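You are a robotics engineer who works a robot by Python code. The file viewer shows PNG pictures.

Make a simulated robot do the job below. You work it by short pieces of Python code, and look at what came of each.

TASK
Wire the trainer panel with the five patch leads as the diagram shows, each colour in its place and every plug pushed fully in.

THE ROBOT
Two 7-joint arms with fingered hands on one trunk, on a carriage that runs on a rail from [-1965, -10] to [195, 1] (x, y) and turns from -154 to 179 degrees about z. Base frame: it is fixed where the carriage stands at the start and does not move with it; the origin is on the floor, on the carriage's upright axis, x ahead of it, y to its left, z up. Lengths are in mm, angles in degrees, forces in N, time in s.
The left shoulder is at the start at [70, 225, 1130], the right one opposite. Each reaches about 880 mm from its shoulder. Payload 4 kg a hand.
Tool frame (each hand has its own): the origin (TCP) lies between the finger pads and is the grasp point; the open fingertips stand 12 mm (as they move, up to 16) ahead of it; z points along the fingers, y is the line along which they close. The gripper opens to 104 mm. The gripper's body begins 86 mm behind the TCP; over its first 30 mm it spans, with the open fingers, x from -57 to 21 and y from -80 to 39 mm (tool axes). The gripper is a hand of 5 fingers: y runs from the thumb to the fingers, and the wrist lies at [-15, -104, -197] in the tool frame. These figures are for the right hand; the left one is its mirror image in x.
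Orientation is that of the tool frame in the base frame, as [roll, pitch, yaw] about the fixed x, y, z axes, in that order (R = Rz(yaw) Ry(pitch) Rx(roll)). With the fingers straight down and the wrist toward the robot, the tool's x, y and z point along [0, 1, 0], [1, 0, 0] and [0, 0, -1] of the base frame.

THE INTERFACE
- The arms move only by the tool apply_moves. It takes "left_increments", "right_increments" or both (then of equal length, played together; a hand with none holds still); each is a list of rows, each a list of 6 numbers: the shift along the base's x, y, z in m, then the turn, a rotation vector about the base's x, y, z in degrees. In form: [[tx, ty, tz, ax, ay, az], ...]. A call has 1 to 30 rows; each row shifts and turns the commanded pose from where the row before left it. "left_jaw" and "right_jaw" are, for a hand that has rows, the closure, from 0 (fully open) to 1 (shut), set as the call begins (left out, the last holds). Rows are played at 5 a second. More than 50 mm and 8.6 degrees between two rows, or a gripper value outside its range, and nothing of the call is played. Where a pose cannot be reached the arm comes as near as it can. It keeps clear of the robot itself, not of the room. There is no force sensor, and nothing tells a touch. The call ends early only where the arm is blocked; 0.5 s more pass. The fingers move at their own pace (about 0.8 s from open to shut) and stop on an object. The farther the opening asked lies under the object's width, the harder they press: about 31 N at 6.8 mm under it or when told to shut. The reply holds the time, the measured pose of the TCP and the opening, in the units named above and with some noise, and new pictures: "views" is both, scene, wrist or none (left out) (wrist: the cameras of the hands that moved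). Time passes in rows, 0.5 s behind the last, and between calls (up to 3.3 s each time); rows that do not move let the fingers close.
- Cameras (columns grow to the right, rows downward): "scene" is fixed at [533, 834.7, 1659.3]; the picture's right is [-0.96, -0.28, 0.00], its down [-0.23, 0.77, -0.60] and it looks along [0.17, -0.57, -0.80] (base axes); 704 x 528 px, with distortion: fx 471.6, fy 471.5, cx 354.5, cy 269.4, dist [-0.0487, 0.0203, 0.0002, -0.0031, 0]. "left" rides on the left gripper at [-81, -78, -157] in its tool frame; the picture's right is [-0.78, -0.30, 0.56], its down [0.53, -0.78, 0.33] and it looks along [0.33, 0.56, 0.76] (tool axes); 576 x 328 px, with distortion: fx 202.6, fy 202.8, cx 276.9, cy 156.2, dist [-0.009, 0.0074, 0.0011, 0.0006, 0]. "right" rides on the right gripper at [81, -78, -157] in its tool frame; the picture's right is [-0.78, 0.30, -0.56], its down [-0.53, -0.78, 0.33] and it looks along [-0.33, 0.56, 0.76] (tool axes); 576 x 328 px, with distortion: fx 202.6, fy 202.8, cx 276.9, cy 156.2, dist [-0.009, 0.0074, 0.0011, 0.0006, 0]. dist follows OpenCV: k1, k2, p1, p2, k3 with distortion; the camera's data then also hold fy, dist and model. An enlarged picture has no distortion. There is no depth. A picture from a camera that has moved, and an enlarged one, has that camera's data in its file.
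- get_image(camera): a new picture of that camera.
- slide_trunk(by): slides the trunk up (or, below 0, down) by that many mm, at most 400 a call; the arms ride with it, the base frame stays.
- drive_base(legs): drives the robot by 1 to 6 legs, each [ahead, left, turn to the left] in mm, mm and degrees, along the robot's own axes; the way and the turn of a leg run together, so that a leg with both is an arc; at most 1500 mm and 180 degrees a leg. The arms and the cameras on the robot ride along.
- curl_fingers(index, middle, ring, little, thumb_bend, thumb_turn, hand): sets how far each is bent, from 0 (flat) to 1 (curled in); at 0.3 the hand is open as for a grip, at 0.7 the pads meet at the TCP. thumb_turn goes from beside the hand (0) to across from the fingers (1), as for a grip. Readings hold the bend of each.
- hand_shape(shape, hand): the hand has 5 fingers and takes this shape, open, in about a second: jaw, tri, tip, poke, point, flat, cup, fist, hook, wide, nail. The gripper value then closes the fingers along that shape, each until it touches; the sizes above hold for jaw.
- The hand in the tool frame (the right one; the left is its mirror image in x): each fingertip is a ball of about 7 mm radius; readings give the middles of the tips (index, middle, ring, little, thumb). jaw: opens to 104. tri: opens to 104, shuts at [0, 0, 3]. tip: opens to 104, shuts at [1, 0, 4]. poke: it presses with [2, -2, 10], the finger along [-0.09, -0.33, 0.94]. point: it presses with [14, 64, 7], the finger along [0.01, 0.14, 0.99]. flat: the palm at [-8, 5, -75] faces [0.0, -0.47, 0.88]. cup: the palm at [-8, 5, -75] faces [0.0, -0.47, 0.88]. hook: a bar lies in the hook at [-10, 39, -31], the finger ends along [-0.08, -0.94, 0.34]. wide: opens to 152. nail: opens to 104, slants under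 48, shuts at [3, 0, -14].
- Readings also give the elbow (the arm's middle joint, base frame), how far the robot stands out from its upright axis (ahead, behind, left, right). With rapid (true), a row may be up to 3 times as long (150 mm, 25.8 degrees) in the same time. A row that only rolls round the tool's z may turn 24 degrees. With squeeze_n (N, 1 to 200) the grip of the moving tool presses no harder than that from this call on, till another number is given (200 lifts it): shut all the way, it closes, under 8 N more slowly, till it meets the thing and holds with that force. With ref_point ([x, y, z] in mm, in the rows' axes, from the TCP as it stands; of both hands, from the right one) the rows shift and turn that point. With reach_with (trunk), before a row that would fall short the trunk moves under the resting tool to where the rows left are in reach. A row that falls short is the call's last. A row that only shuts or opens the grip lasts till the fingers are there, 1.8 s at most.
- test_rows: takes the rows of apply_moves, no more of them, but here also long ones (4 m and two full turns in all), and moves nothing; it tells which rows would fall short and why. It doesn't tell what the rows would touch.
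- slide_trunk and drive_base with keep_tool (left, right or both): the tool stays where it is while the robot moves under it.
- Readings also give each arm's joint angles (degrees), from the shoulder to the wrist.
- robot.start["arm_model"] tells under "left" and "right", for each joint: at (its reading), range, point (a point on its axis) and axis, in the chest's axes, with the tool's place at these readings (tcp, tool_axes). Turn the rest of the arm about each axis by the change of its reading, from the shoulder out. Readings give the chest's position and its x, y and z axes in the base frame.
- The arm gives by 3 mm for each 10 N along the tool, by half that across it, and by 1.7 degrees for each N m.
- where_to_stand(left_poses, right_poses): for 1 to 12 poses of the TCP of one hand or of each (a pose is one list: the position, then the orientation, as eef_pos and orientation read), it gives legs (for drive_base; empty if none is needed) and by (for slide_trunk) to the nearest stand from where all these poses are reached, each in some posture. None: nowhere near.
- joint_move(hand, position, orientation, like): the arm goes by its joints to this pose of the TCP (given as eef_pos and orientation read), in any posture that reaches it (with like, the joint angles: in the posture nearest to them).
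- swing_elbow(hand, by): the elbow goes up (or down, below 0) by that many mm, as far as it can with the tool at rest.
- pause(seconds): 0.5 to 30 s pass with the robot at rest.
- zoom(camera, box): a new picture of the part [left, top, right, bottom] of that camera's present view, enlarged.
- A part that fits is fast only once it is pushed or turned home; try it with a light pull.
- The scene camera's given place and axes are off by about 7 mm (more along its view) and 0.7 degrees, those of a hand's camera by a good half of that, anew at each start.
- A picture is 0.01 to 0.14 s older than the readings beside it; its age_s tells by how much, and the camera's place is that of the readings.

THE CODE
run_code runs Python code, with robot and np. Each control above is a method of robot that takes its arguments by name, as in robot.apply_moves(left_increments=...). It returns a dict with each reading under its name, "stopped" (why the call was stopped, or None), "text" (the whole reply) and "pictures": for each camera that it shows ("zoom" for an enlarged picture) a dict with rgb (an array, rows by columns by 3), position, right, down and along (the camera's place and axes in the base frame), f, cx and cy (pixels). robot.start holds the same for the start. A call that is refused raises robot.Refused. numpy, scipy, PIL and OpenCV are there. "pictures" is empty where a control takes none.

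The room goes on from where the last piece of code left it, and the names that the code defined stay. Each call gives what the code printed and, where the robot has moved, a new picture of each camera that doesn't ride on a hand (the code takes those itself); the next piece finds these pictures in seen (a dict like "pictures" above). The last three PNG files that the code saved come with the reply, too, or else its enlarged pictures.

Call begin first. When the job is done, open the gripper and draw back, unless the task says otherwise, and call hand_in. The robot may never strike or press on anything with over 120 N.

Request:
begin()

```text
The code runs in /workdir/runs/start0.
clock: 0.0
left_eef_pos: [421.9, 432.5, 1056.7]
left_orientation: [180.0, 0.1, 90.0]
left_width: 103.7
left_shape: jaw
left_bend: [0.3, 0.3, 0.3, 0.3, 0.3, 0.97]
left_fingertips: [[-5.6, 56.8, 3.3], [10.1, 59.1, 3.0], [28.3, 59.7, 0.4], [43.7, 56.5, -19.2], [0.2, -59.2, 2.6]]
left_joint angles: [6.4, 74.1, 30.5, 121.7, 77.7, -96.2, 22.9]
left_elbow: [93.9, 553.2, 1047.1]
right_eef_pos: [476.6, 69.4, 1141.5]
right_orientation: [-180.0, 0.0, 90.0]
right_width: 103.6
right_shape: jaw
right_bend: [0.3, 0.3, 0.3, 0.3, 0.3, 0.97]
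right_fingertips: [[6.2, 58.3, 2.3], [-10.7, 58.9, 3.3], [-28.1, 58.5, -0.2], [-43.2, 57.0, -19.1], [0.4, -59.2, 2.3]]
right_joint angles: [111.0, 8.4, -75.1, 98.6, -104.3, 104.3, -93.7]
right_elbow: [381.9, -254.3, 1255.5]
trunk travel left (down, up): [-625.0, 315.0]
robot x, y, heading: [-0.9, 0.3, -0.1]
stands out: [552.0, 2185.0, 627.0, 313.0]
chest position: [-0.5, 0.5, 1130.6]
chest axes: [[1.0, 0.0, 0.0], [0.0, 1.0, 0.0], [0.0, 0.0, 1.0]]
at 0 s; pictures: scene
```

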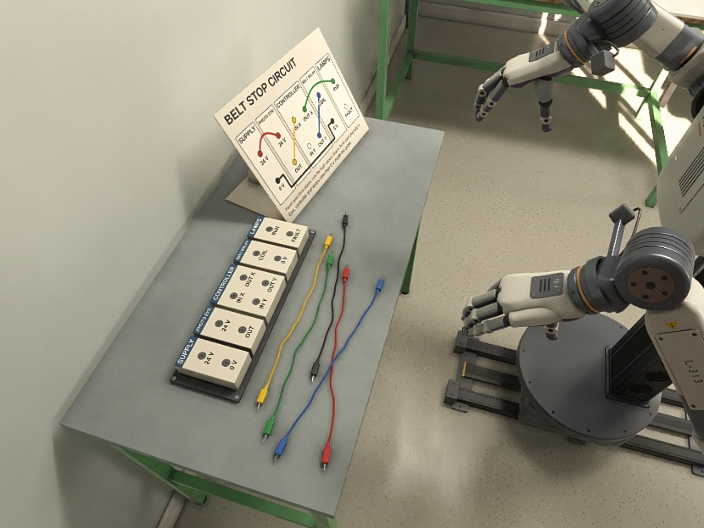

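```python
print(robot.start.keys())
print(robot.start["arm_model"])
from PIL import Image
def save(p,name):
    Image.fromarray(np.asarray(p['rgb']).astype(np.uint8)).save(name)
r=robot.zoom(camera="scene",box=[200,20,380,230]); save(r['pictures']['zoom'],'a.png')
print({k:v for k,v in r['pictures']['zoom'].items() if k!='rgb'}, r['pictures']['zoom']['rgb'].shape)
r=robot.zoom(camera="scene",box=[160,205,330,410]); save(r['pictures']['zoom'],'b.png')
r=robot.zoom(camera="scene",box=[220,200,420,490]); save(r['pictures']['zoom'],'c.png')
print({k:v for k,v in robot.start['pictures']['scene'].items() if k!='rgb'})
```

```text
dict_keys(['stopped', 'text', 'clock', 'left_eef_pos', 'left_orientation', 'left_width', 'left_shape', 'left_bend', 'left_fingertips', 'left_joint angles', 'left_elbow', 'right_eef_pos', 'right_orientation', 'right_width', 'right_shape', 'right_bend', 'right_fingertips', 'right_joint angles', 'right_elbow', 'trunk travel left (down, up)', 'robot x, y, heading', 'stands out', 'chest position', 'chest axes', 'pictures', 'arm_model'])
{'left': {'at': [6.39, 74.08, 30.46, 121.75, 77.74, -96.18, 22.95], 'range': [[-66.0, 170.0], [-23.0, 147.0], [-147.0, 147.0], [2.0, 144.0], [-164.0, 164.0], [-115.0, 115.0], [-172.0, 172.0]], 'point': [[70.0, 155.0, 0.0], [70.0, 225.0, 0.0], [73.1, 323.1, -27.8], [96.4, 554.7, -81.1], [173.6, 532.9, -14.4], [318.6, 448.5, 124.3], [351.7, 448.5, 80.3]], 'axis': [[0.0, -1.0, 0.0], [0.9938, 0.0, 0.1113], [-0.0305, -0.9616, 0.2726], [0.5961, -0.2364, -0.7673], [-0.6662, 0.3878, -0.637], [-0.3113, -0.9208, -0.2349], [-0.602, -0.0002, 0.7985]], 'slides': [False, False, False, False, False, False, False], 'tcp': [423.0, 433.5, -73.0], 'tool_axes': [[-0.0001, 1.0, 0.0002], [1.0, 0.0001, 0.0002], [0.0002, 0.0002, -1.0]]}, 'right':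 {'at': [110.98, 8.39, -75.1, 98.55, -104.27, 104.27, -93.72], 'range': [[-66.0, 170.0], [-23.0, 147.0], [-147.0, 147.0], [2.0, 144.0], [-164.0, 164.0], [-115.0, 115.0], [-172.0, 172.0]], 'point': [[70.0, -155.0, 0.0], [70.0, -225.0, 0.0], [164.2, -239.9, 36.1], [384.8, -255.5, 126.3], [393.1, -156.5, 158.2], [371.8, 53.9, 209.2], [404.9, 53.9, 165.3]], 'axis': [[0.0, -1.0, 0.0], [0.3581, 0.0, -0.9337], [0.9237, -0.1459, 0.3543], [-0.3811, -0.2544, 0.8889], [-0.0982, 0.9671, 0.2347], [-0.797, 0.0648, -0.6006], [0.6018, 0.0, -0.7986]], 'slides': [False, False, False, False, False, False, False], 'tcp': [476.2, 68.9, 12.0], 'tool_axes': [[0.0, 1.0, 0.0], [1.0, 0.0, 0.0], [0.0, 0.0, -1.0]]}}
{'position': array([ 533. ,  834.7, 1659.3]), 'right': array([-0.9597, -0.2811,  0.    ]), 'down': array([-0.2258,  0.7708, -0.5957]), 'along': array([ 0.1675, -0.5717, -0.8032]), 'f': 1158.3, 'cx': 511.4, 'cy': 621.7, 'age_s': 0.039} (525, 704, 3)
{'position': array([ 533. ,  834.7, 1659.3]), 'right': array([-0.9597, -0.2811,  0.    ]), 'down': array([-0.2258,  0.7708, -0.5957]), 'along': array([ 0.1675, -0.5717, -0.8032]), 'f': 471.6, 'cx': 354.5, 'cy': 269.4, 'fy': 471.5, 'dist': array([-0.0487,  0.0203,  0.0002, -0.0031,  0.    ]), 'model': 'radial', 'age_s': 0.039}
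at 0 s; pictures: a.png, b.png, c.png
```

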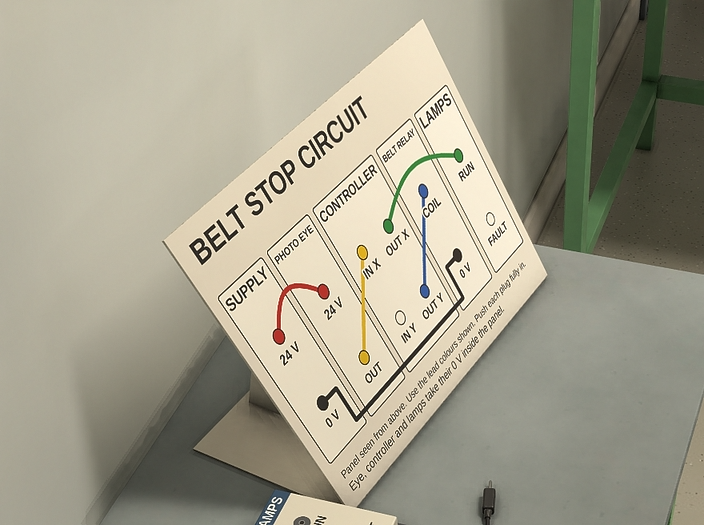

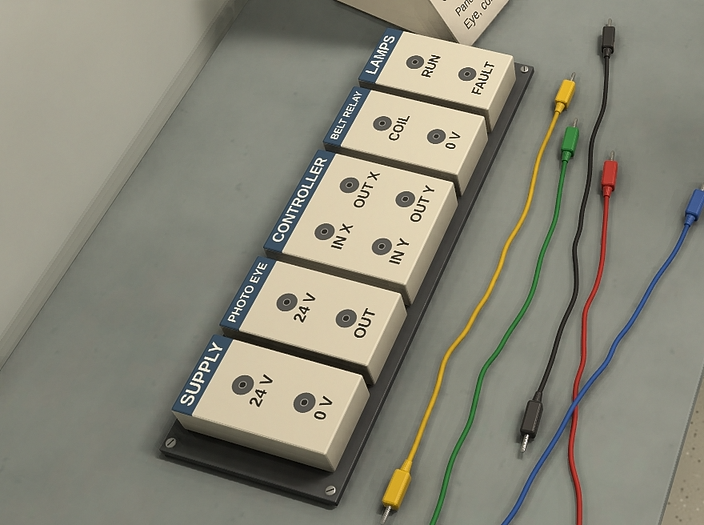

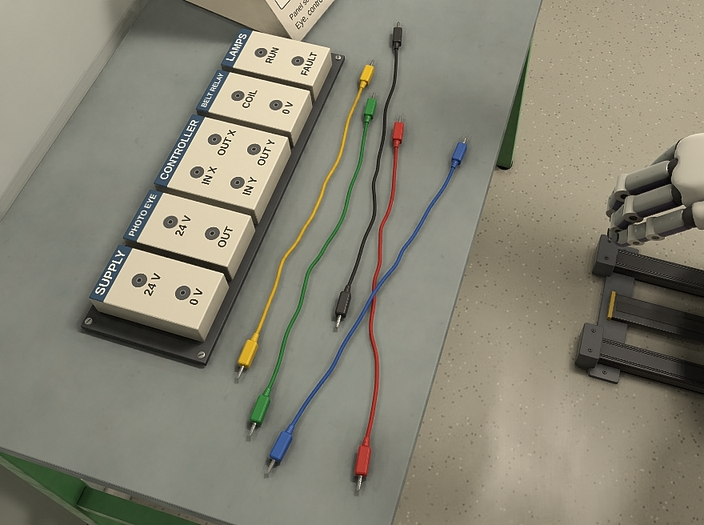

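```python
r=robot.zoom(camera="scene",box=[245,380,355,480]); save(r['pictures']['zoom'],'a.png')
r=robot.get_image(camera="left"); save(r['pictures']['left'],'b.png'); L0=r['pictures']['left']
print({k:v for k,v in L0.items() if k!='rgb'})
r=robot.get_image(camera="right"); save(r['pictures']['right'],'c.png'); R0=r['pictures']['right']
print({k:v for k,v in R0.items() if k!='rgb'})
print(r['text'])
```

```text
{'position': array([ 344.9,  352.9, 1213.9]), 'right': array([-0.2945, -0.7769, -0.5565]), 'down': array([-0.7774,  0.5334, -0.3333]), 'along': array([ 0.5558,  0.3344, -0.7611]), 'f': 202.6, 'cx': 276.9, 'cy': 156.2, 'fy': 202.8, 'dist': array([-0.009 ,  0.0074,  0.0011,  0.0006,  0.    ]), 'model': 'radial', 'age_s': 0.048}
{'position': array([ 399.4,  151. , 1300.3]), 'right': array([ 0.2969, -0.7768,  0.5554]), 'down': array([-0.777 , -0.5346, -0.3324]), 'along': array([ 0.5552, -0.3329, -0.7622]), 'f': 202.6, 'cx': 276.9, 'cy': 156.2, 'fy': 202.8, 'dist': array([-0.009 ,  0.0074,  0.0011,  0.0006,  0.    ]), 'model': 'radial', 'age_s': 0.023}
taken
at 0 s; pictures: a.png, b.png, c.png
```

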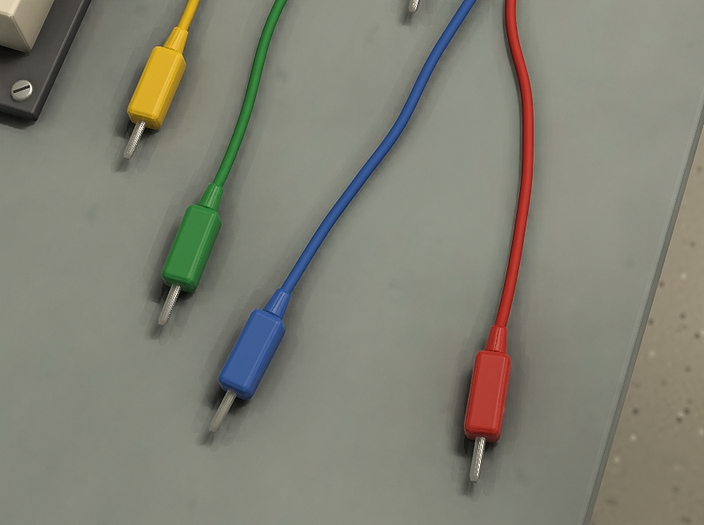

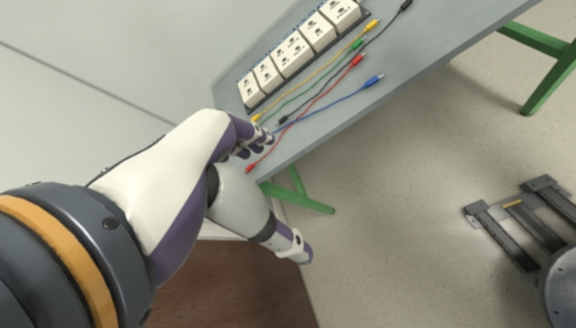

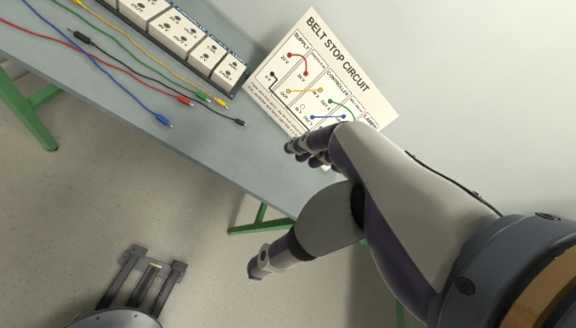

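```python
import cv2, json, pickle
from scipy.spatial.transform import Rotation as Rot
np.set_printoptions(precision=2,suppress=True,linewidth=160)
def camR(p): 
    M=np.array([p['right'],p['down'],p['along']],float).T
    u,s,vt=np.linalg.svd(M); return u@vt
def Kd(p):
    K=np.array([[p['f'],0,p['cx']],[0,p.get('fy',p['f']),p['cy']],[0,0,1.]])
    d=np.array(p['dist'],float) if 'dist' in p else np.zeros(5)
    return K,d
def ray(p,u,v):
    K,d=Kd(p)
    x=cv2.undistortPoints(np.array([[[u,v]]],float),K,d)[0,0]
    w=camR(p)@np.array([x[0],x[1],1.]); return np.array(p['position'],float),w/np.linalg.norm(w)
def proj(p,P):
    K,d=Kd(p); P=np.atleast_2d(np.array(P,float))
    Q=(P-np.array(p['position']))@camR(p)
    uv,_=cv2.projectPoints(Q,np.zeros(3),np.zeros(3),K,d); uv=uv[:,0]
    return uv[0] if len(uv)==1 else uv
def onz(p,u,v,z):
    o,w=ray(p,u,v); return o+w*(z-o[2])/w[2]
def tri(obs):
    A=np.zeros((3,3));b=np.zeros(3);rs=[ray(*o) for o in obs]
    for o,w in rs:
        M=np.eye(3)-np.outer(w,w);A+=M;b+=M@o
    P=np.linalg.solve(A,b)
    return P,[round(float(np.linalg.norm(np.cross(P-o,w))),1) for o,w in rs]
def Z(cam,box,name=None):
    p=robot.zoom(camera=cam,box=[int(round(x)) for x in box])['pictures']['zoom']
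    if name: save(p,name)
    return p
zs=Z('scene',[160,205,330,410],'a.png')
zl=Z('left',[225,0,425,140],'b.png')
zr=Z('right',[60,0,260,140],'c.png')
for p in (zs,zl,zr): print({k:v for k,v in p.items() if k!='rgb'},p['rgb'].shape)
```

```text
{'position': array([ 533. ,  834.7, 1659.3]), 'right': array([-0.96, -0.28,  0.  ]), 'down': array([-0.23,  0.77, -0.6 ]), 'along': array([ 0.17, -0.57, -0.8 ]), 'f': 1197.4, 'cx': 631.6, 'cy': 164.5, 'age_s': 0.039} (525, 704, 3)
{'position': array([ 344.9,  352.9, 1213.9]), 'right': array([-0.29, -0.78, -0.56]), 'down': array([-0.78,  0.53, -0.33]), 'along': array([ 0.56,  0.33, -0.76]), 'f': 470.1, 'cx': 176.3, 'cy': 364.0, 'age_s': 0.048} (326, 576, 3)
{'position': array([ 399.4,  151. , 1300.3]), 'right': array([ 0.3 , -0.78,  0.56]), 'down': array([-0.78, -0.53, -0.33]), 'along': array([ 0.56, -0.33, -0.76]), 'f': 469.8, 'cx': 559.7, 'cy': 363.7, 'age_s': 0.023} (326, 576, 3)
at 0 s; pictures: a.png, b.png, c.png
```

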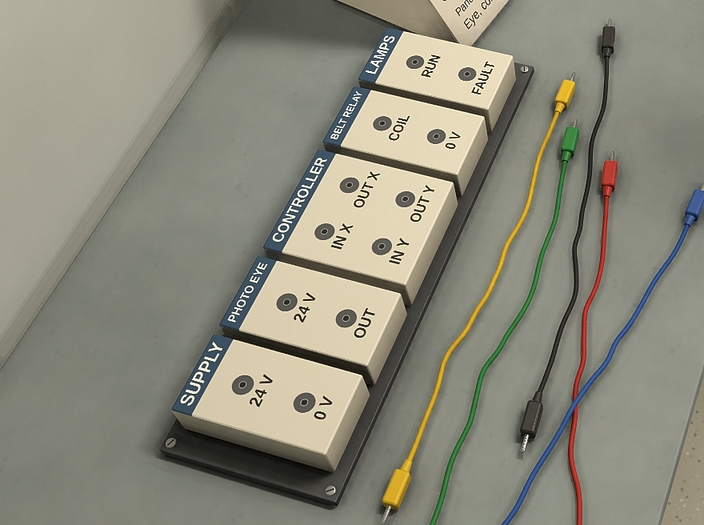

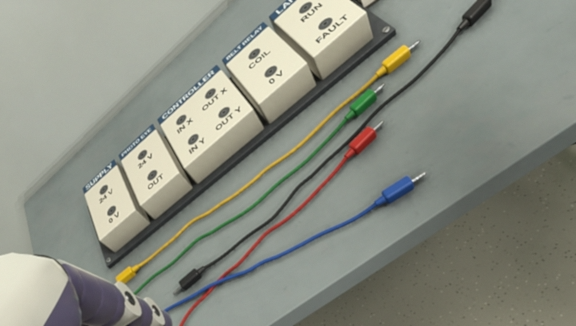

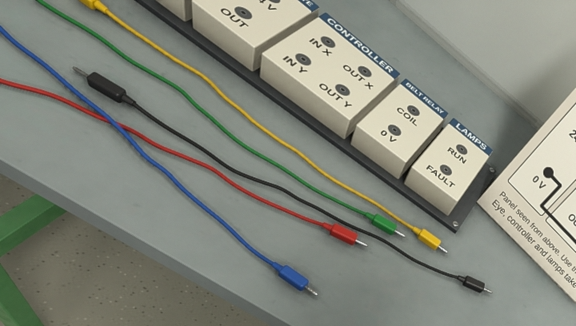

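```python
S={'RUN':[(415,62),(307,7),(461,148)],'FAULT':[(467,74),(326,23),(446,170)],'COIL':[(382,123),(254,52),(412,110)],'R0V':[(436,136),(271,70),(394,130)],
'OUTX':[(349,185),(210,92),(364,71)],'OUTY':[(405,199),(224,111),(341,90)],'INX':[(324,231),(181,119),(327,42)],'INY':[(382,246),(193,139),(303,60)],
'OUT':[(346,318),(152,175),(243,13)],'P24':[(286,301),(142,155),None],'S24':[(242,384),(103,190),None],'S0':[(304,402),(112,210),None],
'yelR':[(565,92),(397,57),(429,238)],'grnR':[(570,139),(364,102),(385,224)],'redR':[(609,174),(363,139),(342,234)],'bluR':[(696,204),(398,188),(293,277)],'blkR':[(607,37),(477,10),(474,283)],'blkL':[(532,415),(191,277),(106,87)],'yelL':[(397,487),(126,275),None]}
M0={}
for k,v in S.items():
    obs=[(p,*uv) for p,uv in zip((zs,zl,zr),v) if uv]
    P,e=tri(obs); M0[k]=P; print(k,P,e)
```

```text
RUN [923.42 198.77 850.87] [4.5, 3.1, 1.4]
FAULT [874.53 198.12 850.2 ] [5.1, 3.5, 2.5]
COIL [924.13 271.15 850.69] [5.1, 5.2, 1.5]
R0V [875.05 270.45 849.9 ] [5.6, 4.8, 1.8]
OUTX [925.68 338.17 849.15] [6.0, 5.9, 1.4]
OUTY [875.38 338.15 848.93] [6.0, 6.2, 1.5]
INX [926.39 385.82 847.92] [5.7, 6.1, 1.4]
INY [876.37 385.5  847.63] [6.3, 5.8, 1.7]
OUT [877.45 453.58 846.69] [6.8, 6.5, 1.2]
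P24 [926.87 454.41 848.34] [5.7, 5.7]
S24 [927.85 527.5  847.53] [6.4, 6.4]
S0 [878.69 526.33 846.15] [7.6, 7.6]
yelR [793.87 168.78 818.87] [5.3, 3.5, 2.7]
grnR [773.77 217.81 816.49] [5.6, 3.6, 3.2]
redR [728.94 244.52 816.97] [6.1, 5.3, 2.5]
bluR [650.31 252.7  816.7 ] [8.3, 6.0, 3.6]
blkR [776.41  94.88 818.84] [3.9, 2.6, 3.4]
blkL [721.14 474.99 813.36] [8.1, 8.7, 1.0]
yelL [798.61 556.25 811.51] [8.4, 8.4]
at 0 s; pictures: none, as the robot has not moved
```

```python
def show(r,h):
    print(r['stopped'],'t',r['clock'],h,'pos',r[h+'_eef_pos'],'ori',r[h+'_orientation'],'w',r[h+'_width'],r[h+'_shape'],'bend',r[h+'_bend']); print('   tips',r[h+'_fingertips'],'q',r[h+'_joint angles'])
for sh in ['tri','nail','tip']:
    r=robot.hand_shape(shape=sh,hand='left'); show(r,'left')
    for j in [0.6,0.75,0.87,1.0]:
        r=robot.apply_moves(left_increments=[[0]*6]*3,left_jaw=j,squeeze_n=10); show(r,'left')
    Z('scene',[440,230,620,370],sh+'.png')
print(r['text'])
```

```text
None t 0.9 left pos [421.8, 432.6, 1056.8] ori [180.0, 0.1, 90.0] w 101.7 tri bend [0.31, 0.3, 0.93, 0.92, 0.3, 0.97]
   tips [[-8.5, 57.6, 2.6], [8.7, 59.2, 4.2], [24.2, -8.4, -52.4], [36.5, -9.2, -54.9], [0.2, -59.2, 2.6]] q [6.4, 74.1, 30.5, 121.8, 77.7, -96.2, 23.0]
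None t 3.0 left pos [421.9, 432.5, 1056.7] ori [180.0, 0.1, 90.0] w 42.9 tri bend [0.54, 0.54, 0.95, 0.96, 0.52, 1.0]
   tips [[-9.3, 28.2, 4.4], [8.2, 27.4, 3.2], [24.8, -6.8, -55.0], [35.5, -7.8, -60.8], [-0.1, -29.2, 2.5]] q [6.4, 74.1, 30.5, 121.7, 77.7, -96.2, 22.9]
None t 4.7 left pos [421.9, 432.5, 1056.7] ori [180.0, 0.1, 90.0] w 26.9 tri bend [0.6, 0.6, 0.95, 0.96, 0.6, 1.0]
   tips [[-8.8, 20.6, 4.2], [8.6, 20.2, 3.0], [24.8, -6.8, -55.0], [35.5, -7.8, -60.8], [0.2, -21.0, 3.5]] q [6.4, 74.1, 30.5, 121.7, 77.7, -96.2, 22.9]
None t 6.4 left pos [421.9, 432.5, 1056.7] ori [180.0, 0.1, 90.0] w 14.1 tri bend [0.65, 0.65, 0.96, 0.97, 0.64, 1.0]
   tips [[-9.0, 13.7, 4.2], [9.4, 14.5, 4.2], [24.8, -6.6, -55.6], [36.3, -7.8, -62.1], [0.1, -14.8, 2.1]] q [6.4, 74.1, 30.5, 121.7, 77.7, -96.2, 22.9]
None t 8.2 left pos [421.9, 432.5, 1056.7] ori [180.0, 0.1, 90.0] w 0.0 tri bend [0.7, 0.71, 0.99, 1.0, 0.7, 1.0]
   tips [[-9.3, 2.6, 4.1], [8.9, 3.3, 2.9], [25.1, -6.2, -61.6], [36.8, -7.9, -66.9], [0.2, -2.4, 1.8]] q [6.4, 74.1, 30.5, 121.8, 77.7, -96.2, 22.9]
None t 9.1 left pos [421.9, 432.5, 1056.7] ori [180.0, 0.1, 90.0] w 92.1 nail bend [0.33, 0.93, 0.96, 0.97, 0.33, 0.98]
   tips [[-2.5, 55.9, 3.2], [9.1, -3.9, -45.8], [25.4, -7.9, -56.4], [35.8, -7.7, -63.1], [-1.4, -53.7, 3.6]] q [6.4, 74.1, 30.5, 121.7, 77.7, -96.2, 22.9]
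None t 10.9 left pos [421.9, 432.5, 1056.7] ori [180.0, 0.1, 90.0] w 41.9 nail bend [0.63, 0.93, 0.95, 0.96, 0.41, 1.0]
   tips [[-0.8, 27.6, -12.3], [8.1, -3.6, -47.1], [25.2, -7.0, -56.5], [36.6, -8.4, -61.5], [-0.9, -28.4, -15.0]] q [6.4, 74.1, 30.5, 121.7, 77.7, -96.2, 22.9]
None t 12.6 left pos [421.9, 432.5, 1056.7] ori [180.0, 0.1, 90.0] w 26.8 nail bend [0.71, 0.93, 0.95, 0.96, 0.5, 1.0]
   tips [[-2.1, 19.8, -14.0], [8.1, -3.6, -47.1], [25.0, -6.7, -54.8], [36.3, -8.4, -61.0], [-1.8, -20.9, -15.3]] q [6.4, 74.1, 30.5, 121.7, 77.7, -96.2, 22.9]
None t 14.1 left pos [421.9, 432.5, 1056.7] ori [180.0, 0.1, 90.0] w 13.5 nail bend [0.73, 0.93, 0.95, 0.96, 0.5, 1.0]
   tips [[-3.0, 14.4, -12.7], [8.1, -3.6, -47.1], [25.0, -6.7, -54.8], [36.0, -7.6, -62.1], [-3.8, -15.2, -14.8]] q [6.4, 74.1, 30.5, 121.7, 77.7, -96.2, 22.9]
None t 15.9 left pos [421.9, 432.5, 1056.7] ori [180.0, 0.1, 90.0] w 0.0 nail bend [0.77, 0.96, 0.98, 0.99, 0.51, 1.0]
   tips [[-4.3, 2.7, -13.8], [9.1, -3.3, -52.0], [25.0, -6.5, -60.5], [36.2, -7.1, -66.0], [-1.5, -6.6, -15.1]] q [6.4, 74.1, 30.5, 121.8, 77.7, -96.2, 22.9]
None t 16.8 left pos [421.9, 432.5, 1056.7] ori [180.0, 0.1, 90.0] w 93.6 tip bend [0.33, 0.94, 0.97, 0.97, 0.35, 0.98]
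   tips [[0.2, 52.6, 3.3], [8.9, -4.3, -49.6], [24.6, -7.7, -57.8], [36.7, -7.9, -63.8], [-1.7, -55.3, 2.7]] q [6.4, 74.1, 30.5, 121.8, 77.7, -96.2, 22.9]
None t 18.8 left pos [421.9, 432.5, 1056.7] ori [180.0, 0.1, 90.0] w 41.6 tip bend [0.53, 0.93, 0.95, 0.96, 0.54, 1.0]
   tips [[-0.6, 28.3, 4.1], [8.9, -4.4, -46.5], [24.9, -6.7, -55.1], [37.1, -8.1, -62.3], [0.1, -29.2, 1.9]] q [6.4, 74.1, 30.5, 121.7, 77.7, -96.2, 22.9]
None t 20.2 left pos [421.9, 432.5, 1056.7] ori [180.0, 0.1, 90.0] w 28.1 tip bend [0.6, 0.93, 0.95, 0.96, 0.59, 1.0]
   tips [[0.3, 19.3, 4.6], [8.9, -4.4, -46.5], [24.9, -6.7, -55.1], [35.4, -8.3, -62.4], [0.2, -20.9, 2.3]] q [6.4, 74.1, 30.5, 121.7, 77.7, -96.2, 22.9]
None t 21.8 left pos [421.9, 432.5, 1056.7] ori [180.0, 0.1, 90.0] w 11.2 tip bend [0.64, 0.93, 0.95, 0.96, 0.66, 1.0]
   tips [[-0.9, 12.7, 3.5], [8.9, -4.4, -46.5], [24.9, -6.7, -55.1], [35.4, -8.3, -62.4], [-0.6, -14.6, 2.6]] q [6.4, 74.1, 30.5, 121.7, 77.7, -96.2, 22.9]
None t 23.2 left pos [421.9, 432.5, 1056.7] ori [180.0, 0.1, 90.0] w 0.0 tip bend [0.7, 0.96, 0.98, 0.99, 0.7, 1.0]
   tips [[-5.0, 2.3, 3.3], [8.8, -3.8, -52.2], [25.3, -6.9, -60.7], [35.1, -7.2, -65.4], [0.1, -5.8, 3.7]] q [6.4, 74.1, 30.5, 121.8, 77.7, -96.2, 22.9]
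clock: 23.2
left_eef_pos: [421.9, 432.5, 1056.7]
left_orientation: [180.0, 0.1, 90.0]
left_width: 0.0
left_shape: tip
left_bend: [0.7, 0.96, 0.98, 0.99, 0.7, 1.0]
left_fingertips: [[-5.0, 2.3, 3.3], [8.8, -3.8, -52.2], [25.3, -6.9, -60.7], [35.1, -7.2, -65.4], [0.1, -5.8, 3.7]]
left_joint angles: [6.4, 74.1, 30.5, 121.8, 77.7, -96.2, 22.9]
left_elbow: [93.9, 553.2, 1047.1]
right_eef_pos: [476.5, 69.4, 1141.5]
right_orientation: [-180.0, 0.0, 90.0]
right_width: 103.6
right_shape: jaw
right_bend: [0.3, 0.3, 0.3, 0.3, 0.3, 0.97]
right_fingertips: [[6.2, 58.3, 2.3], [-10.7, 58.9, 3.3], [-28.1, 58.5, -0.2], [-43.2, 57.0, -19.1], [0.4, -59.2, 2.3]]
right_joint angles: [111.0, 8.4, -75.1, 98.6, -104.3, 104.3, -93.7]
right_elbow: [381.9, -254.3, 1255.5]
left joints allow a turn about the tool's z of: [100.0, -160.0]
trunk travel left (down, up): [-625.0, 315.0]
robot x, y, heading: [-0.9, 0.3, -0.1]
stands out: [552.0, 2185.0, 627.0, 313.0]
chest position: [-0.5, 0.5, 1130.6]
chest axes: [[1.0, 0.0, 0.0], [0.0, 1.0, 0.0], [0.0, 0.0, 1.0]]
at 24 s; pictures: scene, tri.png, nail.png, tip.png
```

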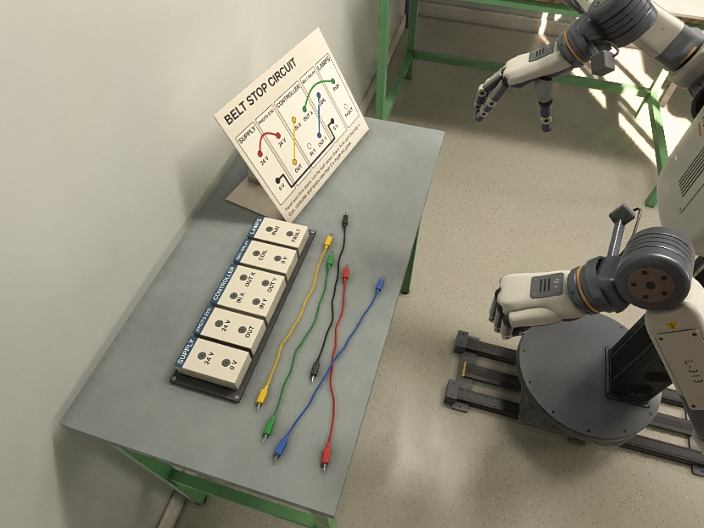

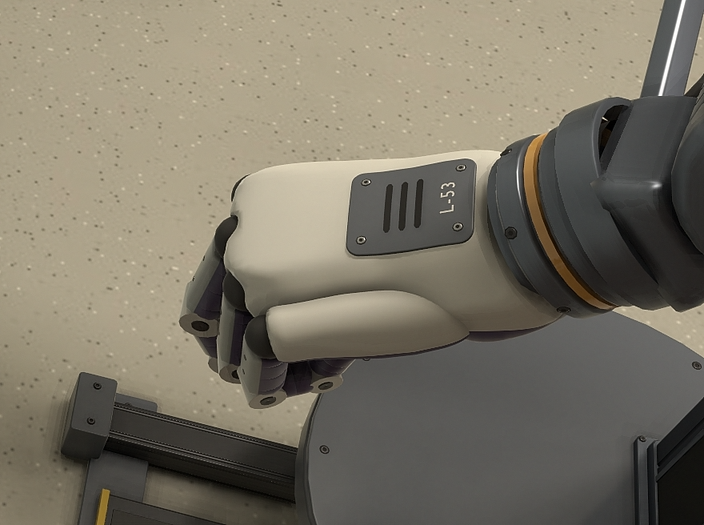

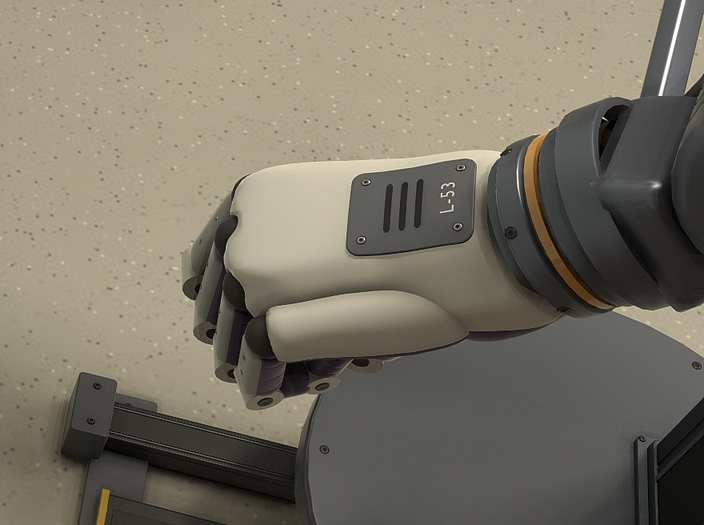

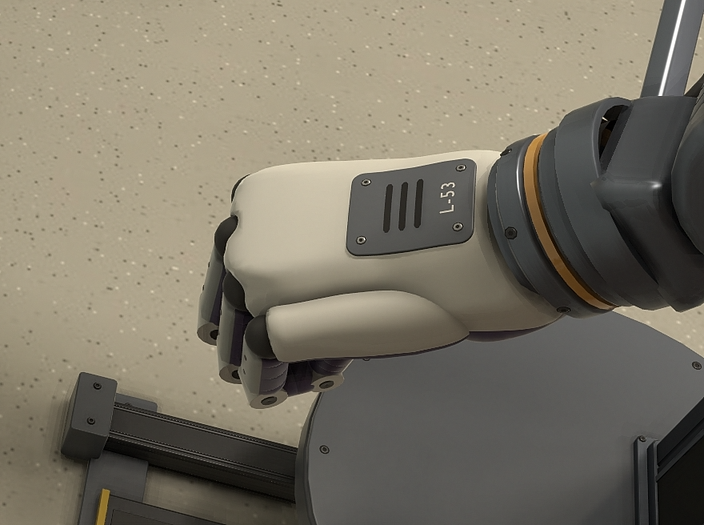

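```python
import time
from scipy.optimize import least_squares
AM=robot.start['arm_model']
def fk(h,q,pts=False):
    m=AM[h]; R=np.eye(3); t=np.zeros(3); P=[]
    for i in range(7):
        a=np.array(m['axis'][i]);a/=np.linalg.norm(a); p=np.array(m['point'][i])
        P.append(R@p+t)
        Ri=Rot.from_rotvec(a*np.radians(q[i]-m['at'][i])).as_matrix()
        t=R@(p-Ri@p)+t; R=R@Ri
    T=np.array(m['tool_axes']).T
    if pts: return R@np.array(m['tcp'])+t,R@T,np.array(P)
    return R@np.array(m['tcp'])+t,R@T
def Rof(o): return Rot.from_euler('xyz',o,degrees=True).as_matrix()
def eul(R): return [float(x) for x in Rot.from_matrix(R).as_euler('xyz',degrees=True)]
def Rz(a): return Rot.from_euler('z',a,degrees=True).as_matrix()
def Ry(a): return Rot.from_euler('y',a,degrees=True).as_matrix()
def Rx(a): return Rot.from_euler('x',a,degrees=True).as_matrix()
def ik(h,p,R,chest,head,q0=None,n=12,seed=0):
    C=Rz(head); pc=C.T@(np.array(p)-np.array(chest)); Rc=C.T@R
    rg=np.array(AM[h]['range']); mid=rg.mean(1); half=(rg[:,1]-rg[:,0])/2
    def f(q):
        a,B=fk(h,q)
        return np.r_[(a-pc),np.degrees(Rot.from_matrix(B@Rc.T).as_rotvec())*3,((q-mid)/half)**3*1.0]
    rs=np.random.RandomState(seed); out=[]
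    starts=[np.clip(q0,rg[:,0]+1,rg[:,1]-1)] if q0 is not None else [mid+half*rs.uniform(-.8,.8,7) for _ in range(n)]
    for s in starts:
        r=least_squares(f,s,bounds=(rg[:,0],rg[:,1]),max_nfev=60)
        e=np.linalg.norm(r.fun[:6])
        if e<1.5:
            mg=(half-np.abs(r.x-mid)).min(); P=fk(h,r.x,True)[2]@C.T+chest
            if not any(np.abs(r.x-o[1]).max()<15 for o in out): out.append((round(mg),r.x.round(),P[3].round(),P[5].round()))
    return sorted(out,key=lambda o:-o[0])
r=robot.pause(seconds=0.5)
print(fk('left',r['left_joint angles']))
# view the left hand from its back with the scene camera
y=np.array([0.0,0.57,0.82]);y/=np.linalg.norm(y); z=np.array([1.,0,0]); x=np.cross(y,z); Rv=np.array([x,y,z]).T
print(ik('left',[560,450,1150],Rv,np.array([0,0,1130.]),0))
```

```text
(array([423.08, 434.03, -72.66]), array([[-0.,  1.,  0.],
       [ 1.,  0.,  0.],
       [ 0.,  0., -1.]]))
[(21, array([ 11.,  21.,  24., 123.,  -7., -22.,  62.]), array([147., 352., 824.]), array([ 363.,  403., 1056.])), (21, array([ 21.,   2.,  35., 123.,  31., -27.,   9.]), array([208., 250., 820.]), array([ 363.,  403., 1056.])), (19, array([ -5.,  83.,  -6., 123., -47., -64., 153.]), array([  86.,  562., 1087.]), array([ 363.,  403., 1056.])), (6, array([111., -17., 125., 123.,  30., -96., -86.]), array([ 382.,  139., 1237.]), array([ 363.,  403., 1056.])), (4, array([  17.,    9.,   31.,  123., -160.,   24., -155.]), array([185., 286., 815.]), array([ 363.,  403., 1056.])), (1, array([ -27.,  127.,  -10.,  123.,  -31.,  -94., -171.]), array([ 179.,  499., 1300.]), array([ 363.,  403., 1056.]))]
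at 26 s; pictures: scene
```

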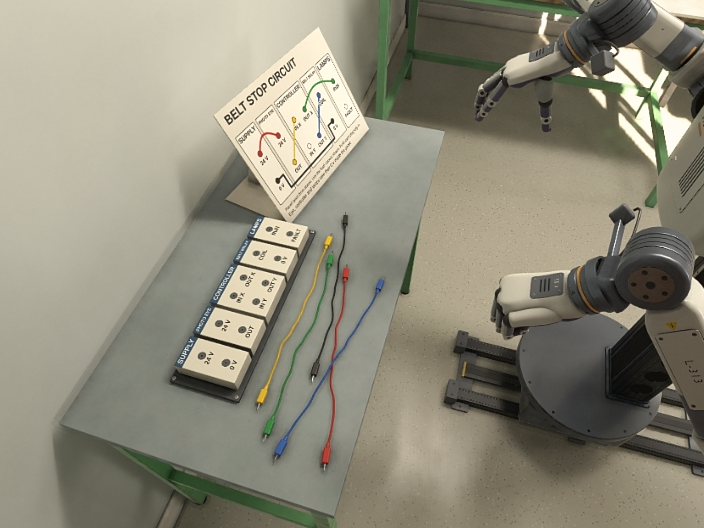

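```python
ST={'r':r}; CMD={}
def upd(r):
    if 'left_eef_pos' in r: ST['r']=r
    if r.get('stopped'): print('STOPPED:',r['stopped'])
    return r
def pose(h,r=None):
    r=r or ST['r']; return np.array(r[h+'_eef_pos'],float),Rof(r[h+'_orientation'])
def sync(h=None):
    for k in ([h] if h else ['left','right']): CMD[k]=pose(k)
sync()
def rows_between(p0,R0,p1,R1,mm=30,deg=7,n=None):
    rv=np.degrees(Rot.from_matrix(R1@R0.T).as_rotvec()); d=np.array(p1)-p0
    n=n or max(1,int(np.ceil(max(np.linalg.norm(d)/mm,np.linalg.norm(rv)/deg))))
    return [list(map(float,np.r_[d/n/1000,rv/n]))]*n
def play(h,rows,**kw):
    for i in range(0,len(rows),30):
        r=upd(robot.apply_moves(**{h+'_increments':rows[i:i+30]},**kw))
        if r['stopped']: sync(h); return r
    return r
def move(h,p=None,R=None,mm=30,deg=7,jaw=None,rest=0,**kw):
    p0,R0=CMD[h]; p=p0 if p is None else np.array(p,float); R=R0 if R is None else R
    rows=rows_between(p0,R0,p,R,mm,deg)+[[0]*6]*rest
    if jaw is not None: kw[h+'_jaw']=jaw
    CMD[h]=(p,R); r=play(h,rows,**kw)
    pm,Rm=pose(h); e=np.linalg.norm(pm-p); ea=np.degrees(Rot.from_matrix(Rm@R.T).magnitude())
    if e>3 or ea>1.5: print('  off target',h,pm-p,round(ea,1),'|',r['text'].split('\n')[0][:200])
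    return r
def rel(h,d,**kw): return move(h,CMD[h][0]+np.array(d,float),**kw)
def jaw(h,j,n=3,**kw): return upd(robot.apply_moves(**{h+'_increments':[[0]*6]*n,h+'_jaw':j},**kw))
def test(h,p,R):
    p0,R0=CMD[h]; return robot.test_rows(**{h+'_increments':rows_between(p0,R0,p,R,n=10)})['text']
def zoomat(cam,P,half,name=None,ref=None):
    p=ref or robot.get_image(camera=cam)['pictures'][cam]
    u,v=proj(p,P); H,W=p['rgb'].shape[:2]; hh=half*H/W
    u=min(max(u,half),W-half); v=min(max(v,hh),H-hh)
    return Z(cam,[u-half,v-hh,u+half,v+hh],name)
SC=robot.start['pictures']['scene']
jaw('left',0.87)
print(test('left',[560,450,1150],Rv))
r=move('left',[560,450,1150],Rv); show(r,'left')
zv=zoomat('scene',[500,450,1150],130,'a.png',SC)
zv2=zoomat('right',[520,450,1150],80,'b.png')
```

```text
every row is in reach
left fingertips at the last pose, as now bent (base frame): [[565.0, 459.0, 1162.0], [514.0, 457.0, 1142.0], [505.0, 467.0, 1131.0], [499.0, 476.0, 1123.0], [564.0, 443.0, 1138.0]]
None t 31.5 left pos [562.1, 448.9, 1151.2] ori [90.1, 34.6, 90.1] w 12.2 tip bend [0.64, 0.93, 0.95, 0.96, 0.65, 1.0]
   tips [[-1.3, 14.3, 4.2], [9.1, -4.7, -46.8], [23.7, -6.4, -55.6], [36.4, -7.7, -61.9], [-0.1, -14.9, 3.7]] q [17.0, 9.5, 29.9, 122.8, 18.4, -23.5, 27.3]
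at 32 s; pictures: scene, a.png, b.png
```

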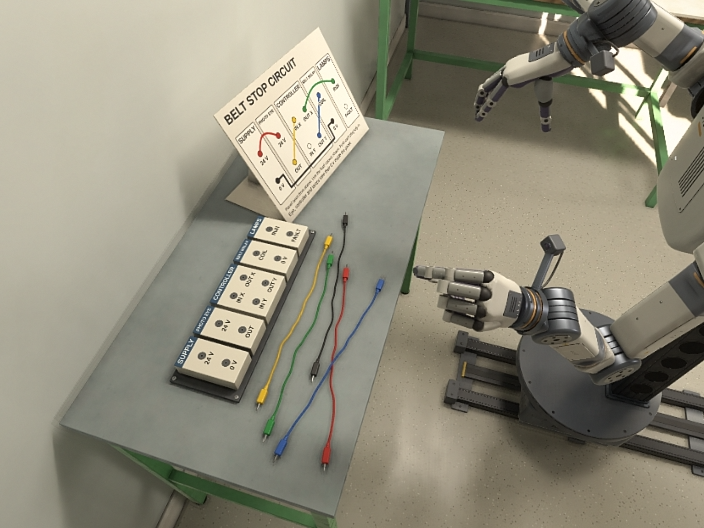

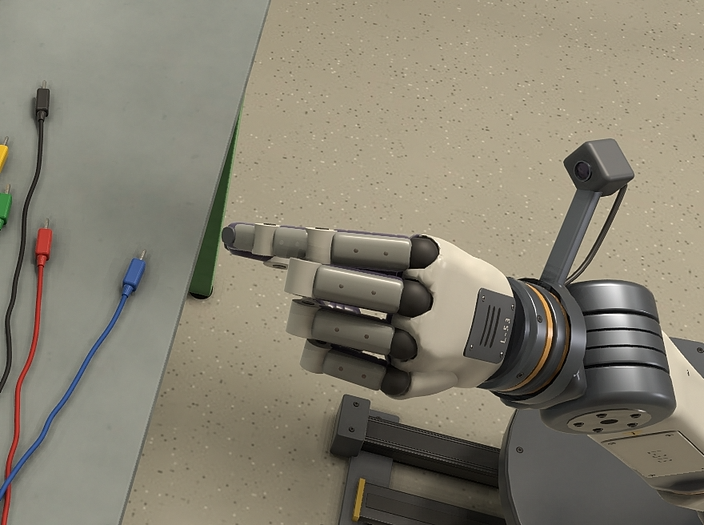

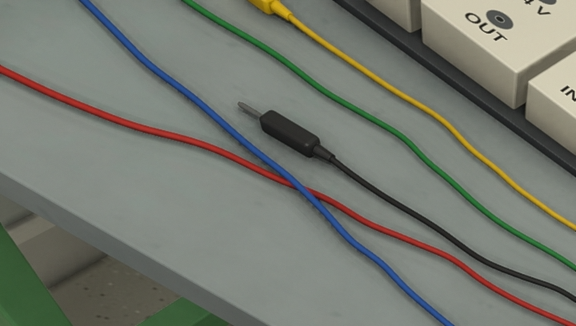

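```python
def unit(v): v=np.array(v,float); return v/np.linalg.norm(v)
def dtool(h,a):
    # pin direction in tool frame; a>0: toward little-finger side
    s=1 if h=='left' else -1
    return np.array([s*np.sin(np.radians(a)),0,np.cos(np.radians(a))])
def Rpick(h,az,a):
    # plug lying with pin toward azimuth az
    d=np.array([np.cos(np.radians(az)),np.sin(np.radians(az)),0]); dn=np.array([0,0,-1.])
    aa=np.radians(abs(a)); z=d*np.cos(aa)+dn*np.sin(aa)
    sx=np.sign(dtool(h,a)[0]); x=sx*(d*np.sin(aa)-dn*np.cos(aa))
    return np.array([x,np.cross(z,x),z]).T
def Rins(h,az,a):
    # pin down, fingers lean toward azimuth az
    f=np.array([np.cos(np.radians(az)),np.sin(np.radians(az)),0]); dn=np.array([0,0,-1.])
    aa=np.radians(abs(a)); z=dn*np.cos(aa)+f*np.sin(aa)
    sx=np.sign(dtool(h,a)[0]); x=sx*(dn*np.sin(aa)-f*np.cos(aa))
    return np.array([x,np.cross(z,x),z]).T
def best(h,p,R,head,cz=1130,n=6):
    o=ik(h,p,R,np.array([195,0,cz*1.]),head,n=n)
    return (o[0][0],o[0][1].astype(int).tolist(),o[0][2].astype(int).tolist()) if o else None
for nm,uv in dict(redL=(326,456),bluL=(281,447),grnL=(269,427),yelL=(262,396),c1=(335,515),c2=(444,131),c3=(61,423)).items(): print(nm,onz(SC,*uv,812))
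t=time.time()
for head in (0,15,30,45):
    print('head',head)
    print(' L pick',best('left',[700,640,820],Rpick('left',85,40),head))
    print(' L ins S24',best('left',[928,527,900],Rins('left',0,40),head))
    print(' L pickA',best('left',[750,200,820],Rpick('left',-90,-55),head))
    print(' L insA',best('left',[927,454,900],Rins('left',0,-55),head))
    print(' R pick',best('right',[730,245,820],Rpick('right',-90,40),head))
    print(' R ins P24',best('right',[927,454,900],Rins('right',70,40),head))
    print(' R ins RUN',best('right',[923,199,900],Rins('right',45,40),head))
print(time.time()-t)
```

```text
redL [643.27 633.09 812.  ]
bluL [723.96 640.77 812.  ]
grnL [757.7  613.83 812.  ]
yelL [792.57 563.31 812.  ]
c1 [599.6  717.88 812.  ]
c2 [ 601.15 -318.4   812.  ]
c3 [1124.17  716.54  812.  ]
head 0
 L pick (45, [-3, 44, 16, 99, 9, -57, -21], [273, 466, 889])
 L ins S24 (43, [55, 47, -44, 69, 15, -72, 118], [474, 463, 1004])
 L pickA (37, [33, 58, -46, 107, -118, 41, -130], [381, 507, 979])
 L insA (47, [56, 50, -38, 49, -66, 61, 44], [464, 477, 1017])
 R pick None
 R ins P24 None
 R ins RUN (2, [86, -21, -105, 39, -135, 62, -42], [574, -85, 1103])
head 15
 L pick (55, [44, 58, -54, 89, 12, -53, 10], [268, 543, 999])
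 L ins S24 (45, [72, 24, -65, 47, 20, -63, 119], [469, 430, 1041])
 L pickA (49, [47, 37, -56, 95, 64, -48, 41], [363, 475, 947])
 L insA (6, [78, 17, -40, 8, -74, 69, 27], [496, 402, 1075])
 R pick None
 R ins P24 None
 R ins RUN (28, [71, 5, -73, 65, 15, -82, 132], [635, -123, 1022])
head 30
 L pick (57, [54, 34, -58, 75, 11, -51, -3], [263, 503, 966])
 L ins S24 None
 L pickA (40, [57, 17, -67, 79, 71, -47, 31], [347, 442, 958])
 L insA None
 R pick (6, [83, -15, -120, 43, -115, 109, -109], [591, 93, 1082])
 R ins P24 None
 R ins RUN (25, [44, 8, -27, 84, -18, -90, 106], [599, -68, 897])
head 45
 L pick (33, [61, 10, -62, 54, 12, -43, -11], [269, 449, 973])
 L ins S24 None
 L pickA (18, [60, -5, -69, 59, 77, -49, 16], [330, 382, 969])
 L insA None
 R pick (8, [93, 5, -130, 68, -100, 107, -92], [654, 121, 1136])
 R ins P24 (38, [67, 15, -55, 53, 12, -67, 114], [675, 59, 1012])
 R ins RUN (26, [31, 5, 3, 99, -31, -89, 88], [562, 1, 850])
28.375329732894897
at 32 s; pictures: none, as the robot has not moved
```

```python
Rdown=Rof([180,0,90])
sync()
r=move('left',[470,430,1080],Rdown); show(r,'left'); print(r['left_elbow'])
r=upd(robot.drive_base(legs=[[188,0,0],[0,0,8]])); print(r['text']); sync()
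```

```text
off target left [-2.6  3.3 -0.8] 0.2 | clock: 35.0
None t 35.0 left pos [467.4, 433.3, 1079.2] ori [179.9, -0.1, 90.1] w 12.2 tip bend [0.64, 0.93, 0.95, 0.96, 0.65, 1.0]
   tips [[-1.3, 14.3, 4.2], [9.1, -4.7, -46.8], [23.7, -6.4, -55.6], [36.4, -7.7, -61.9], [-0.1, -14.9, 3.7]] q [39.0, 77.0, -3.4, 113.2, 77.4, -93.9, 23.5]
[130.9, 555.0, 1081.5]
clock: 37.7
left_eef_pos: [593.9, 493.7, 1080.1]
left_orientation: [179.9, -0.1, 98.0]
left_width: 12.2
left_shape: tip
left_bend: [0.64, 0.93, 0.95, 0.96, 0.65, 1.0]
left_fingertips: [[-1.3, 14.3, 4.2], [9.1, -4.7, -46.8], [23.7, -6.4, -55.6], [36.4, -7.7, -61.9], [-0.1, -14.9, 3.7]]
left_joint angles: [38.9, 77.0, -3.3, 113.2, 77.4, -93.8, 23.4]
left_elbow: [243.9, 572.8, 1084.9]
right_eef_pos: [650.0, 134.7, 1142.8]
right_orientation: [-179.9, 0.1, 97.9]
right_width: 103.9
right_shape: jaw
right_bend: [0.3, 0.3, 0.3, 0.3, 0.3, 0.97]
right_fingertips: [[6.2, 58.3, 2.3], [-10.7, 58.9, 3.3], [-28.1, 58.5, -0.2], [-43.2, 57.0, -19.1], [0.4, -59.2, 2.3]]
right_joint angles: [111.0, 8.4, -75.1, 98.5, -104.2, 104.3, -93.8]
right_elbow: [603.1, -199.3, 1255.5]
trunk travel left (down, up): [-624.0, 316.0]
robot x, y, heading: [193.8, 2.4, 7.8]
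stands out: [552.0, 2369.0, 627.0, 314.0]
chest position: [190.6, -0.2, 1129.1]
chest axes: [[0.9904, 0.1383, 0.0001], [-0.1383, 0.9904, 0.0005], [0.0, -0.0005, 1.0]]
at 38 s; pictures: scene
```

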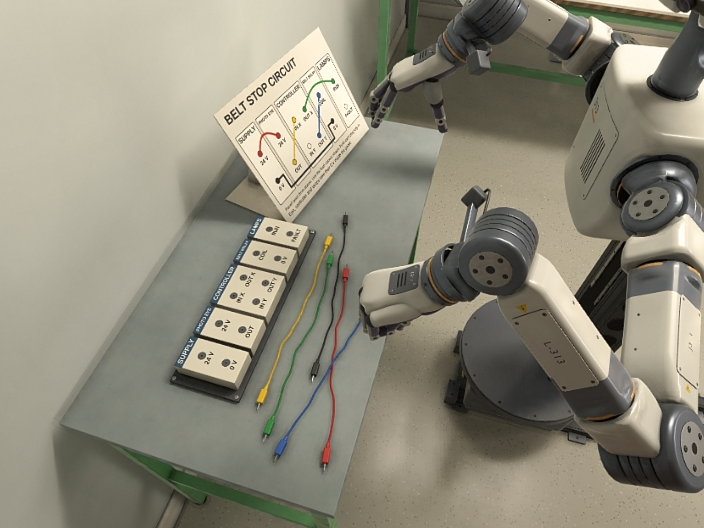

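```python
R1=Rins('left',0,40)
print(test('left',[860,400,1000],R1))
r=move('left',[750,450,1060],R1); show(r,'left')
r=move('left',[860,400,1000],R1); show(r,'left'); print(r['left_elbow'])
for i in range(4):
    r=upd(robot.pause(seconds=0.5)); print(r['left_eef_pos'],r['left_orientation'],r['chest position'])
for i in range(3):
    g=robot.get_image(camera='left'); p=g['pictures']['left']; print(p['position'],p['along'].tolist(),p['right'].tolist())
print(g.keys())
save(p,'a.png')
z=zoomat('left',M0['INY'],48,'b.png'); print({k:v for k,v in z.items() if k!='rgb'})
```

```text
every row is in reach
left fingertips at the last pose, as now bent (base frame): [[863.0, 414.0, 997.0], [822.0, 396.0, 1030.0], [805.0, 393.0, 1027.0], [792.0, 392.0, 1024.0], [862.0, 385.0, 997.0]]
None t 40.9 left pos [749.0, 449.9, 1060.5] ori [180.0, 40.3, 180.0] w 12.2 tip bend [0.64, 0.93, 0.95, 0.96, 0.65, 1.0]
   tips [[-1.3, 14.3, 4.2], [9.1, -4.7, -46.8], [24.9, -7.0, -56.1], [36.4, -7.7, -61.9], [-0.1, -14.9, 3.7]] q [53.6, 42.5, -26.1, 111.3, 14.0, -113.3, 108.7]
None t 42.4 left pos [859.2, 400.2, 1000.0] ori [179.9, 40.1, -179.9] w 12.2 tip bend [0.64, 0.93, 0.95, 0.96, 0.65, 1.0]
   tips [[-1.3, 14.3, 4.2], [9.1, -4.7, -46.8], [24.9, -7.0, -56.1], [36.4, -7.7, -61.9], [-0.1, -14.9, 3.7]] q [58.7, 28.6, -37.5, 89.2, 4.5, -101.4, 113.5]
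[475.2, 418.6, 983.4]
[859.0, 400.3, 1000.3] [179.9, 40.1, 180.0] [189.1, 0.4, 1129.2]
[858.9, 400.4, 1000.2] [179.9, 40.1, 180.0] [189.0, 0.4, 1129.2]
[858.9, 400.4, 1000.2] [179.9, 40.1, 180.0] [189.0, 0.4, 1129.2]
[858.9, 400.4, 1000.3] [179.9, 40.1, 180.0] [189.0, 0.3, 1129.2]
[ 819.   322.4 1172.8] [0.2352, 0.5556, -0.7975] [0.9523, -0.2959, 0.0747]
[ 819.   322.4 1172.8] [0.2352, 0.5556, -0.7975] [0.9523, -0.2959, 0.0747]
[ 819.   322.4 1172.8] [0.2352, 0.5556, -0.7975] [0.9523, -0.2959, 0.0747]
dict_keys(['stopped', 'text', 'taken', 'pictures'])
{'position': array([ 819. ,  322.4, 1172.8]), 'right': array([ 0.95, -0.3 ,  0.07]), 'down': array([-0.19, -0.78, -0.6 ]), 'along': array([ 0.24,  0.56, -0.8 ]), 'f': 1201.8, 'cx': 240.0, 'cy': -360.3, 'age_s': 0.038}
at 44 s; pictures: scene, a.png, b.png
```

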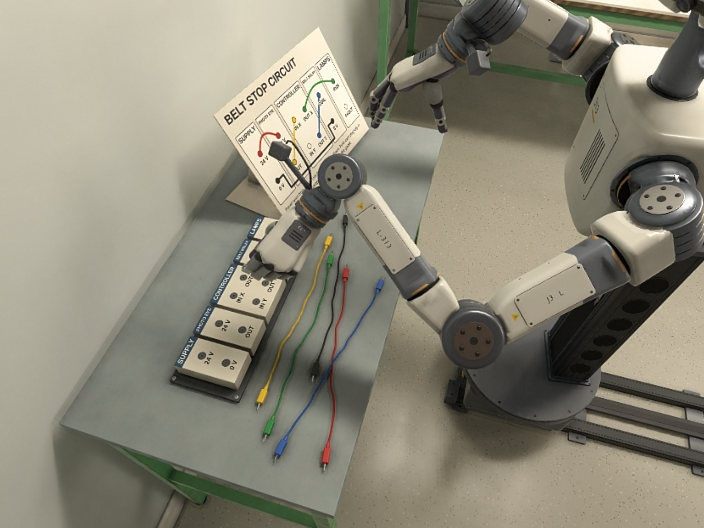

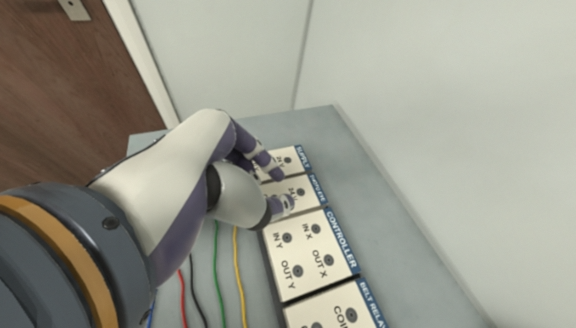

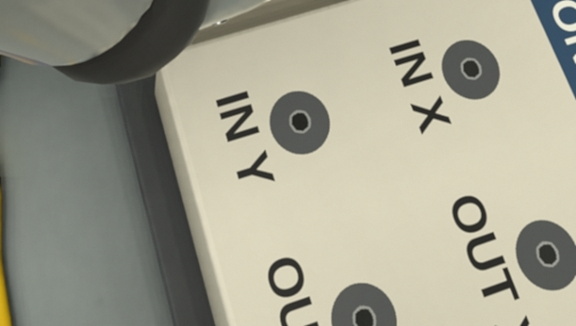

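```python
SOCK=['S24','S0','P24','OUT','INX','INY','OUTX','OUTY','COIL','R0V','RUN','FAULT']
def find_sock(z,P,tol=14,dia=16):
    # rectify onto the plane z=P[2], look for a round dark disc
    s=5.; n=int(2*(tol+dia*0.7)*s); g=(np.arange(n)-n/2)/s
    X,Y=np.meshgrid(P[0]+g,P[1]+g); W=np.stack([X.ravel(),Y.ravel(),np.full(X.size,P[2])],1)
    uv=proj(z,W).reshape(n,n,2).astype(np.float32)
    im=cv2.remap(cv2.cvtColor(np.ascontiguousarray(z['rgb']).astype(np.uint8),cv2.COLOR_RGB2GRAY),uv[...,0],uv[...,1],cv2.INTER_LINEAR,borderValue=0)
    im=cv2.GaussianBlur(im,(0,0),1.0); hi=np.percentile(im,80)
    m=(im<hi*0.70).astype(np.uint8)
    cs,_=cv2.findContours(m,cv2.RETR_LIST,cv2.CHAIN_APPROX_NONE); bst=None
    for c in cs:
        if len(c)<100: continue
        (cx,cy),(a,b),_=cv2.fitEllipse(c)
        if not(abs(a/s-dia)<2.5 and abs(b/s-dia)<2.5): continue
        rr=np.linalg.norm(c[:,0]-[cx,cy],axis=1)/s
        if rr.std()>0.35 or np.abs(rr-rr.mean()).max()>0.9: continue
        Q=np.array([P[0]+(cx-n/2)/s,P[1]+(cy-n/2)/s,P[2]]); d=np.linalg.norm(Q-P)
        if d<tol and (bst is None or d<bst[0]): bst=(d,proj(z,Q),(a+b)/2/s)
    return bst
OBS=[]
def sight(cam,MM,cor=lambda c,p:p,store=OBS,tol=14):
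    p=robot.get_image(camera=cam)['pictures'][cam]; H,W=p['rgb'].shape[:2]; got=[]
    for k in SOCK:
        if (MM[k]-p['position'])@p['along']<50: continue
        u,v=proj(cor(cam,p),MM[k])
        if not(12<u<W-12 and 12<v<H-12): continue
        half=W/12; hh=half*H/W
        u=min(max(u,half),W-half); v=min(max(v,hh),H-hh)
        z=Z(cam,[u-half,v-hh,u+half,v+hh]); b=find_sock(cor(cam,z),MM[k],tol)
        if b:
            zz={kk:vv for kk,vv in z.items() if kk!='rgb'}
            store.append((cam,zz,b[1],k,len(VIEWS))); got.append((k,round(b[2],1)))
    VIEWS.append((cam,ST['r'])); return got
VIEWS=[]
print(sight('left',M0))
for p,R in [([860,520,980],Rins('left',0,40)),([900,500,960],Rins('left',-35,40)),([860,520,980],Rins('left',0,0)),([840,440,980],Rins('left',-30,-30)),([800,460,960],Rins('left',-60,0)),([800,380,980],Rins('left',-90,0))]:
    t=test('left',p,R)
    if not t.startswith('every'): print(t); continue
    r=move('left',p,R,rest=3); r=upd(robot.pause(seconds=0.5)); print(r['left_joint angles'],r['left_elbow'])
    print(sight('left',M0))
save(robot.get_image(camera='left')['pictures']['left'],'a.png')
```

```text
[('S24', 15.7), ('P24', 15.8), ('INX', 15.6), ('INY', 15.7), ('OUTX', 15.5), ('OUTY', 15.6)]
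[55.5, 37.9, -31.5, 81.6, 9.9, -87.0, 106.9] [433.3, 468.2, 989.1]
[('S24', 15.7), ('P24', 15.6), ('OUT', 15.7)]
[56.3, 40.9, -30.0, 69.8, 38.4, -60.5, 70.2] [425.1, 477.0, 997.7]
[('P24', 15.6), ('OUT', 15.7), ('INX', 15.6), ('INY', 15.6)]
Traceback (most recent call last):
  File "code11", line 38, in <module>
    t=test('left',p,R)
  File "code7", line 32, in test
    p0,R0=CMD[h]; return robot.test_rows(**{h+'_increments':rows_between(p0,R0,p,R,n=10)})['text']
                                                            ~~~~~~~~~~~~^^^^^^^^^^^^^^^^
  File "code7", line 13, in rows_between
    rv=np.degrees(Rot.from_matrix(R1@R0.T).as_rotvec()); d=np.array(p1)-p0
                  ~~~~~~~~~~~~~~~^^^^^^^^^
ValueError: Non-positive determinant (left-handed or null coordinate frame) in rotation matrix 0: [[ 0.    0.    0.  ]
 [ 0.    0.    0.  ]
 [-0.53  0.37  0.77]].
at 49 s; pictures: scene, 080_zoom.png, 081_zoom.png, 082_zoom.png
```

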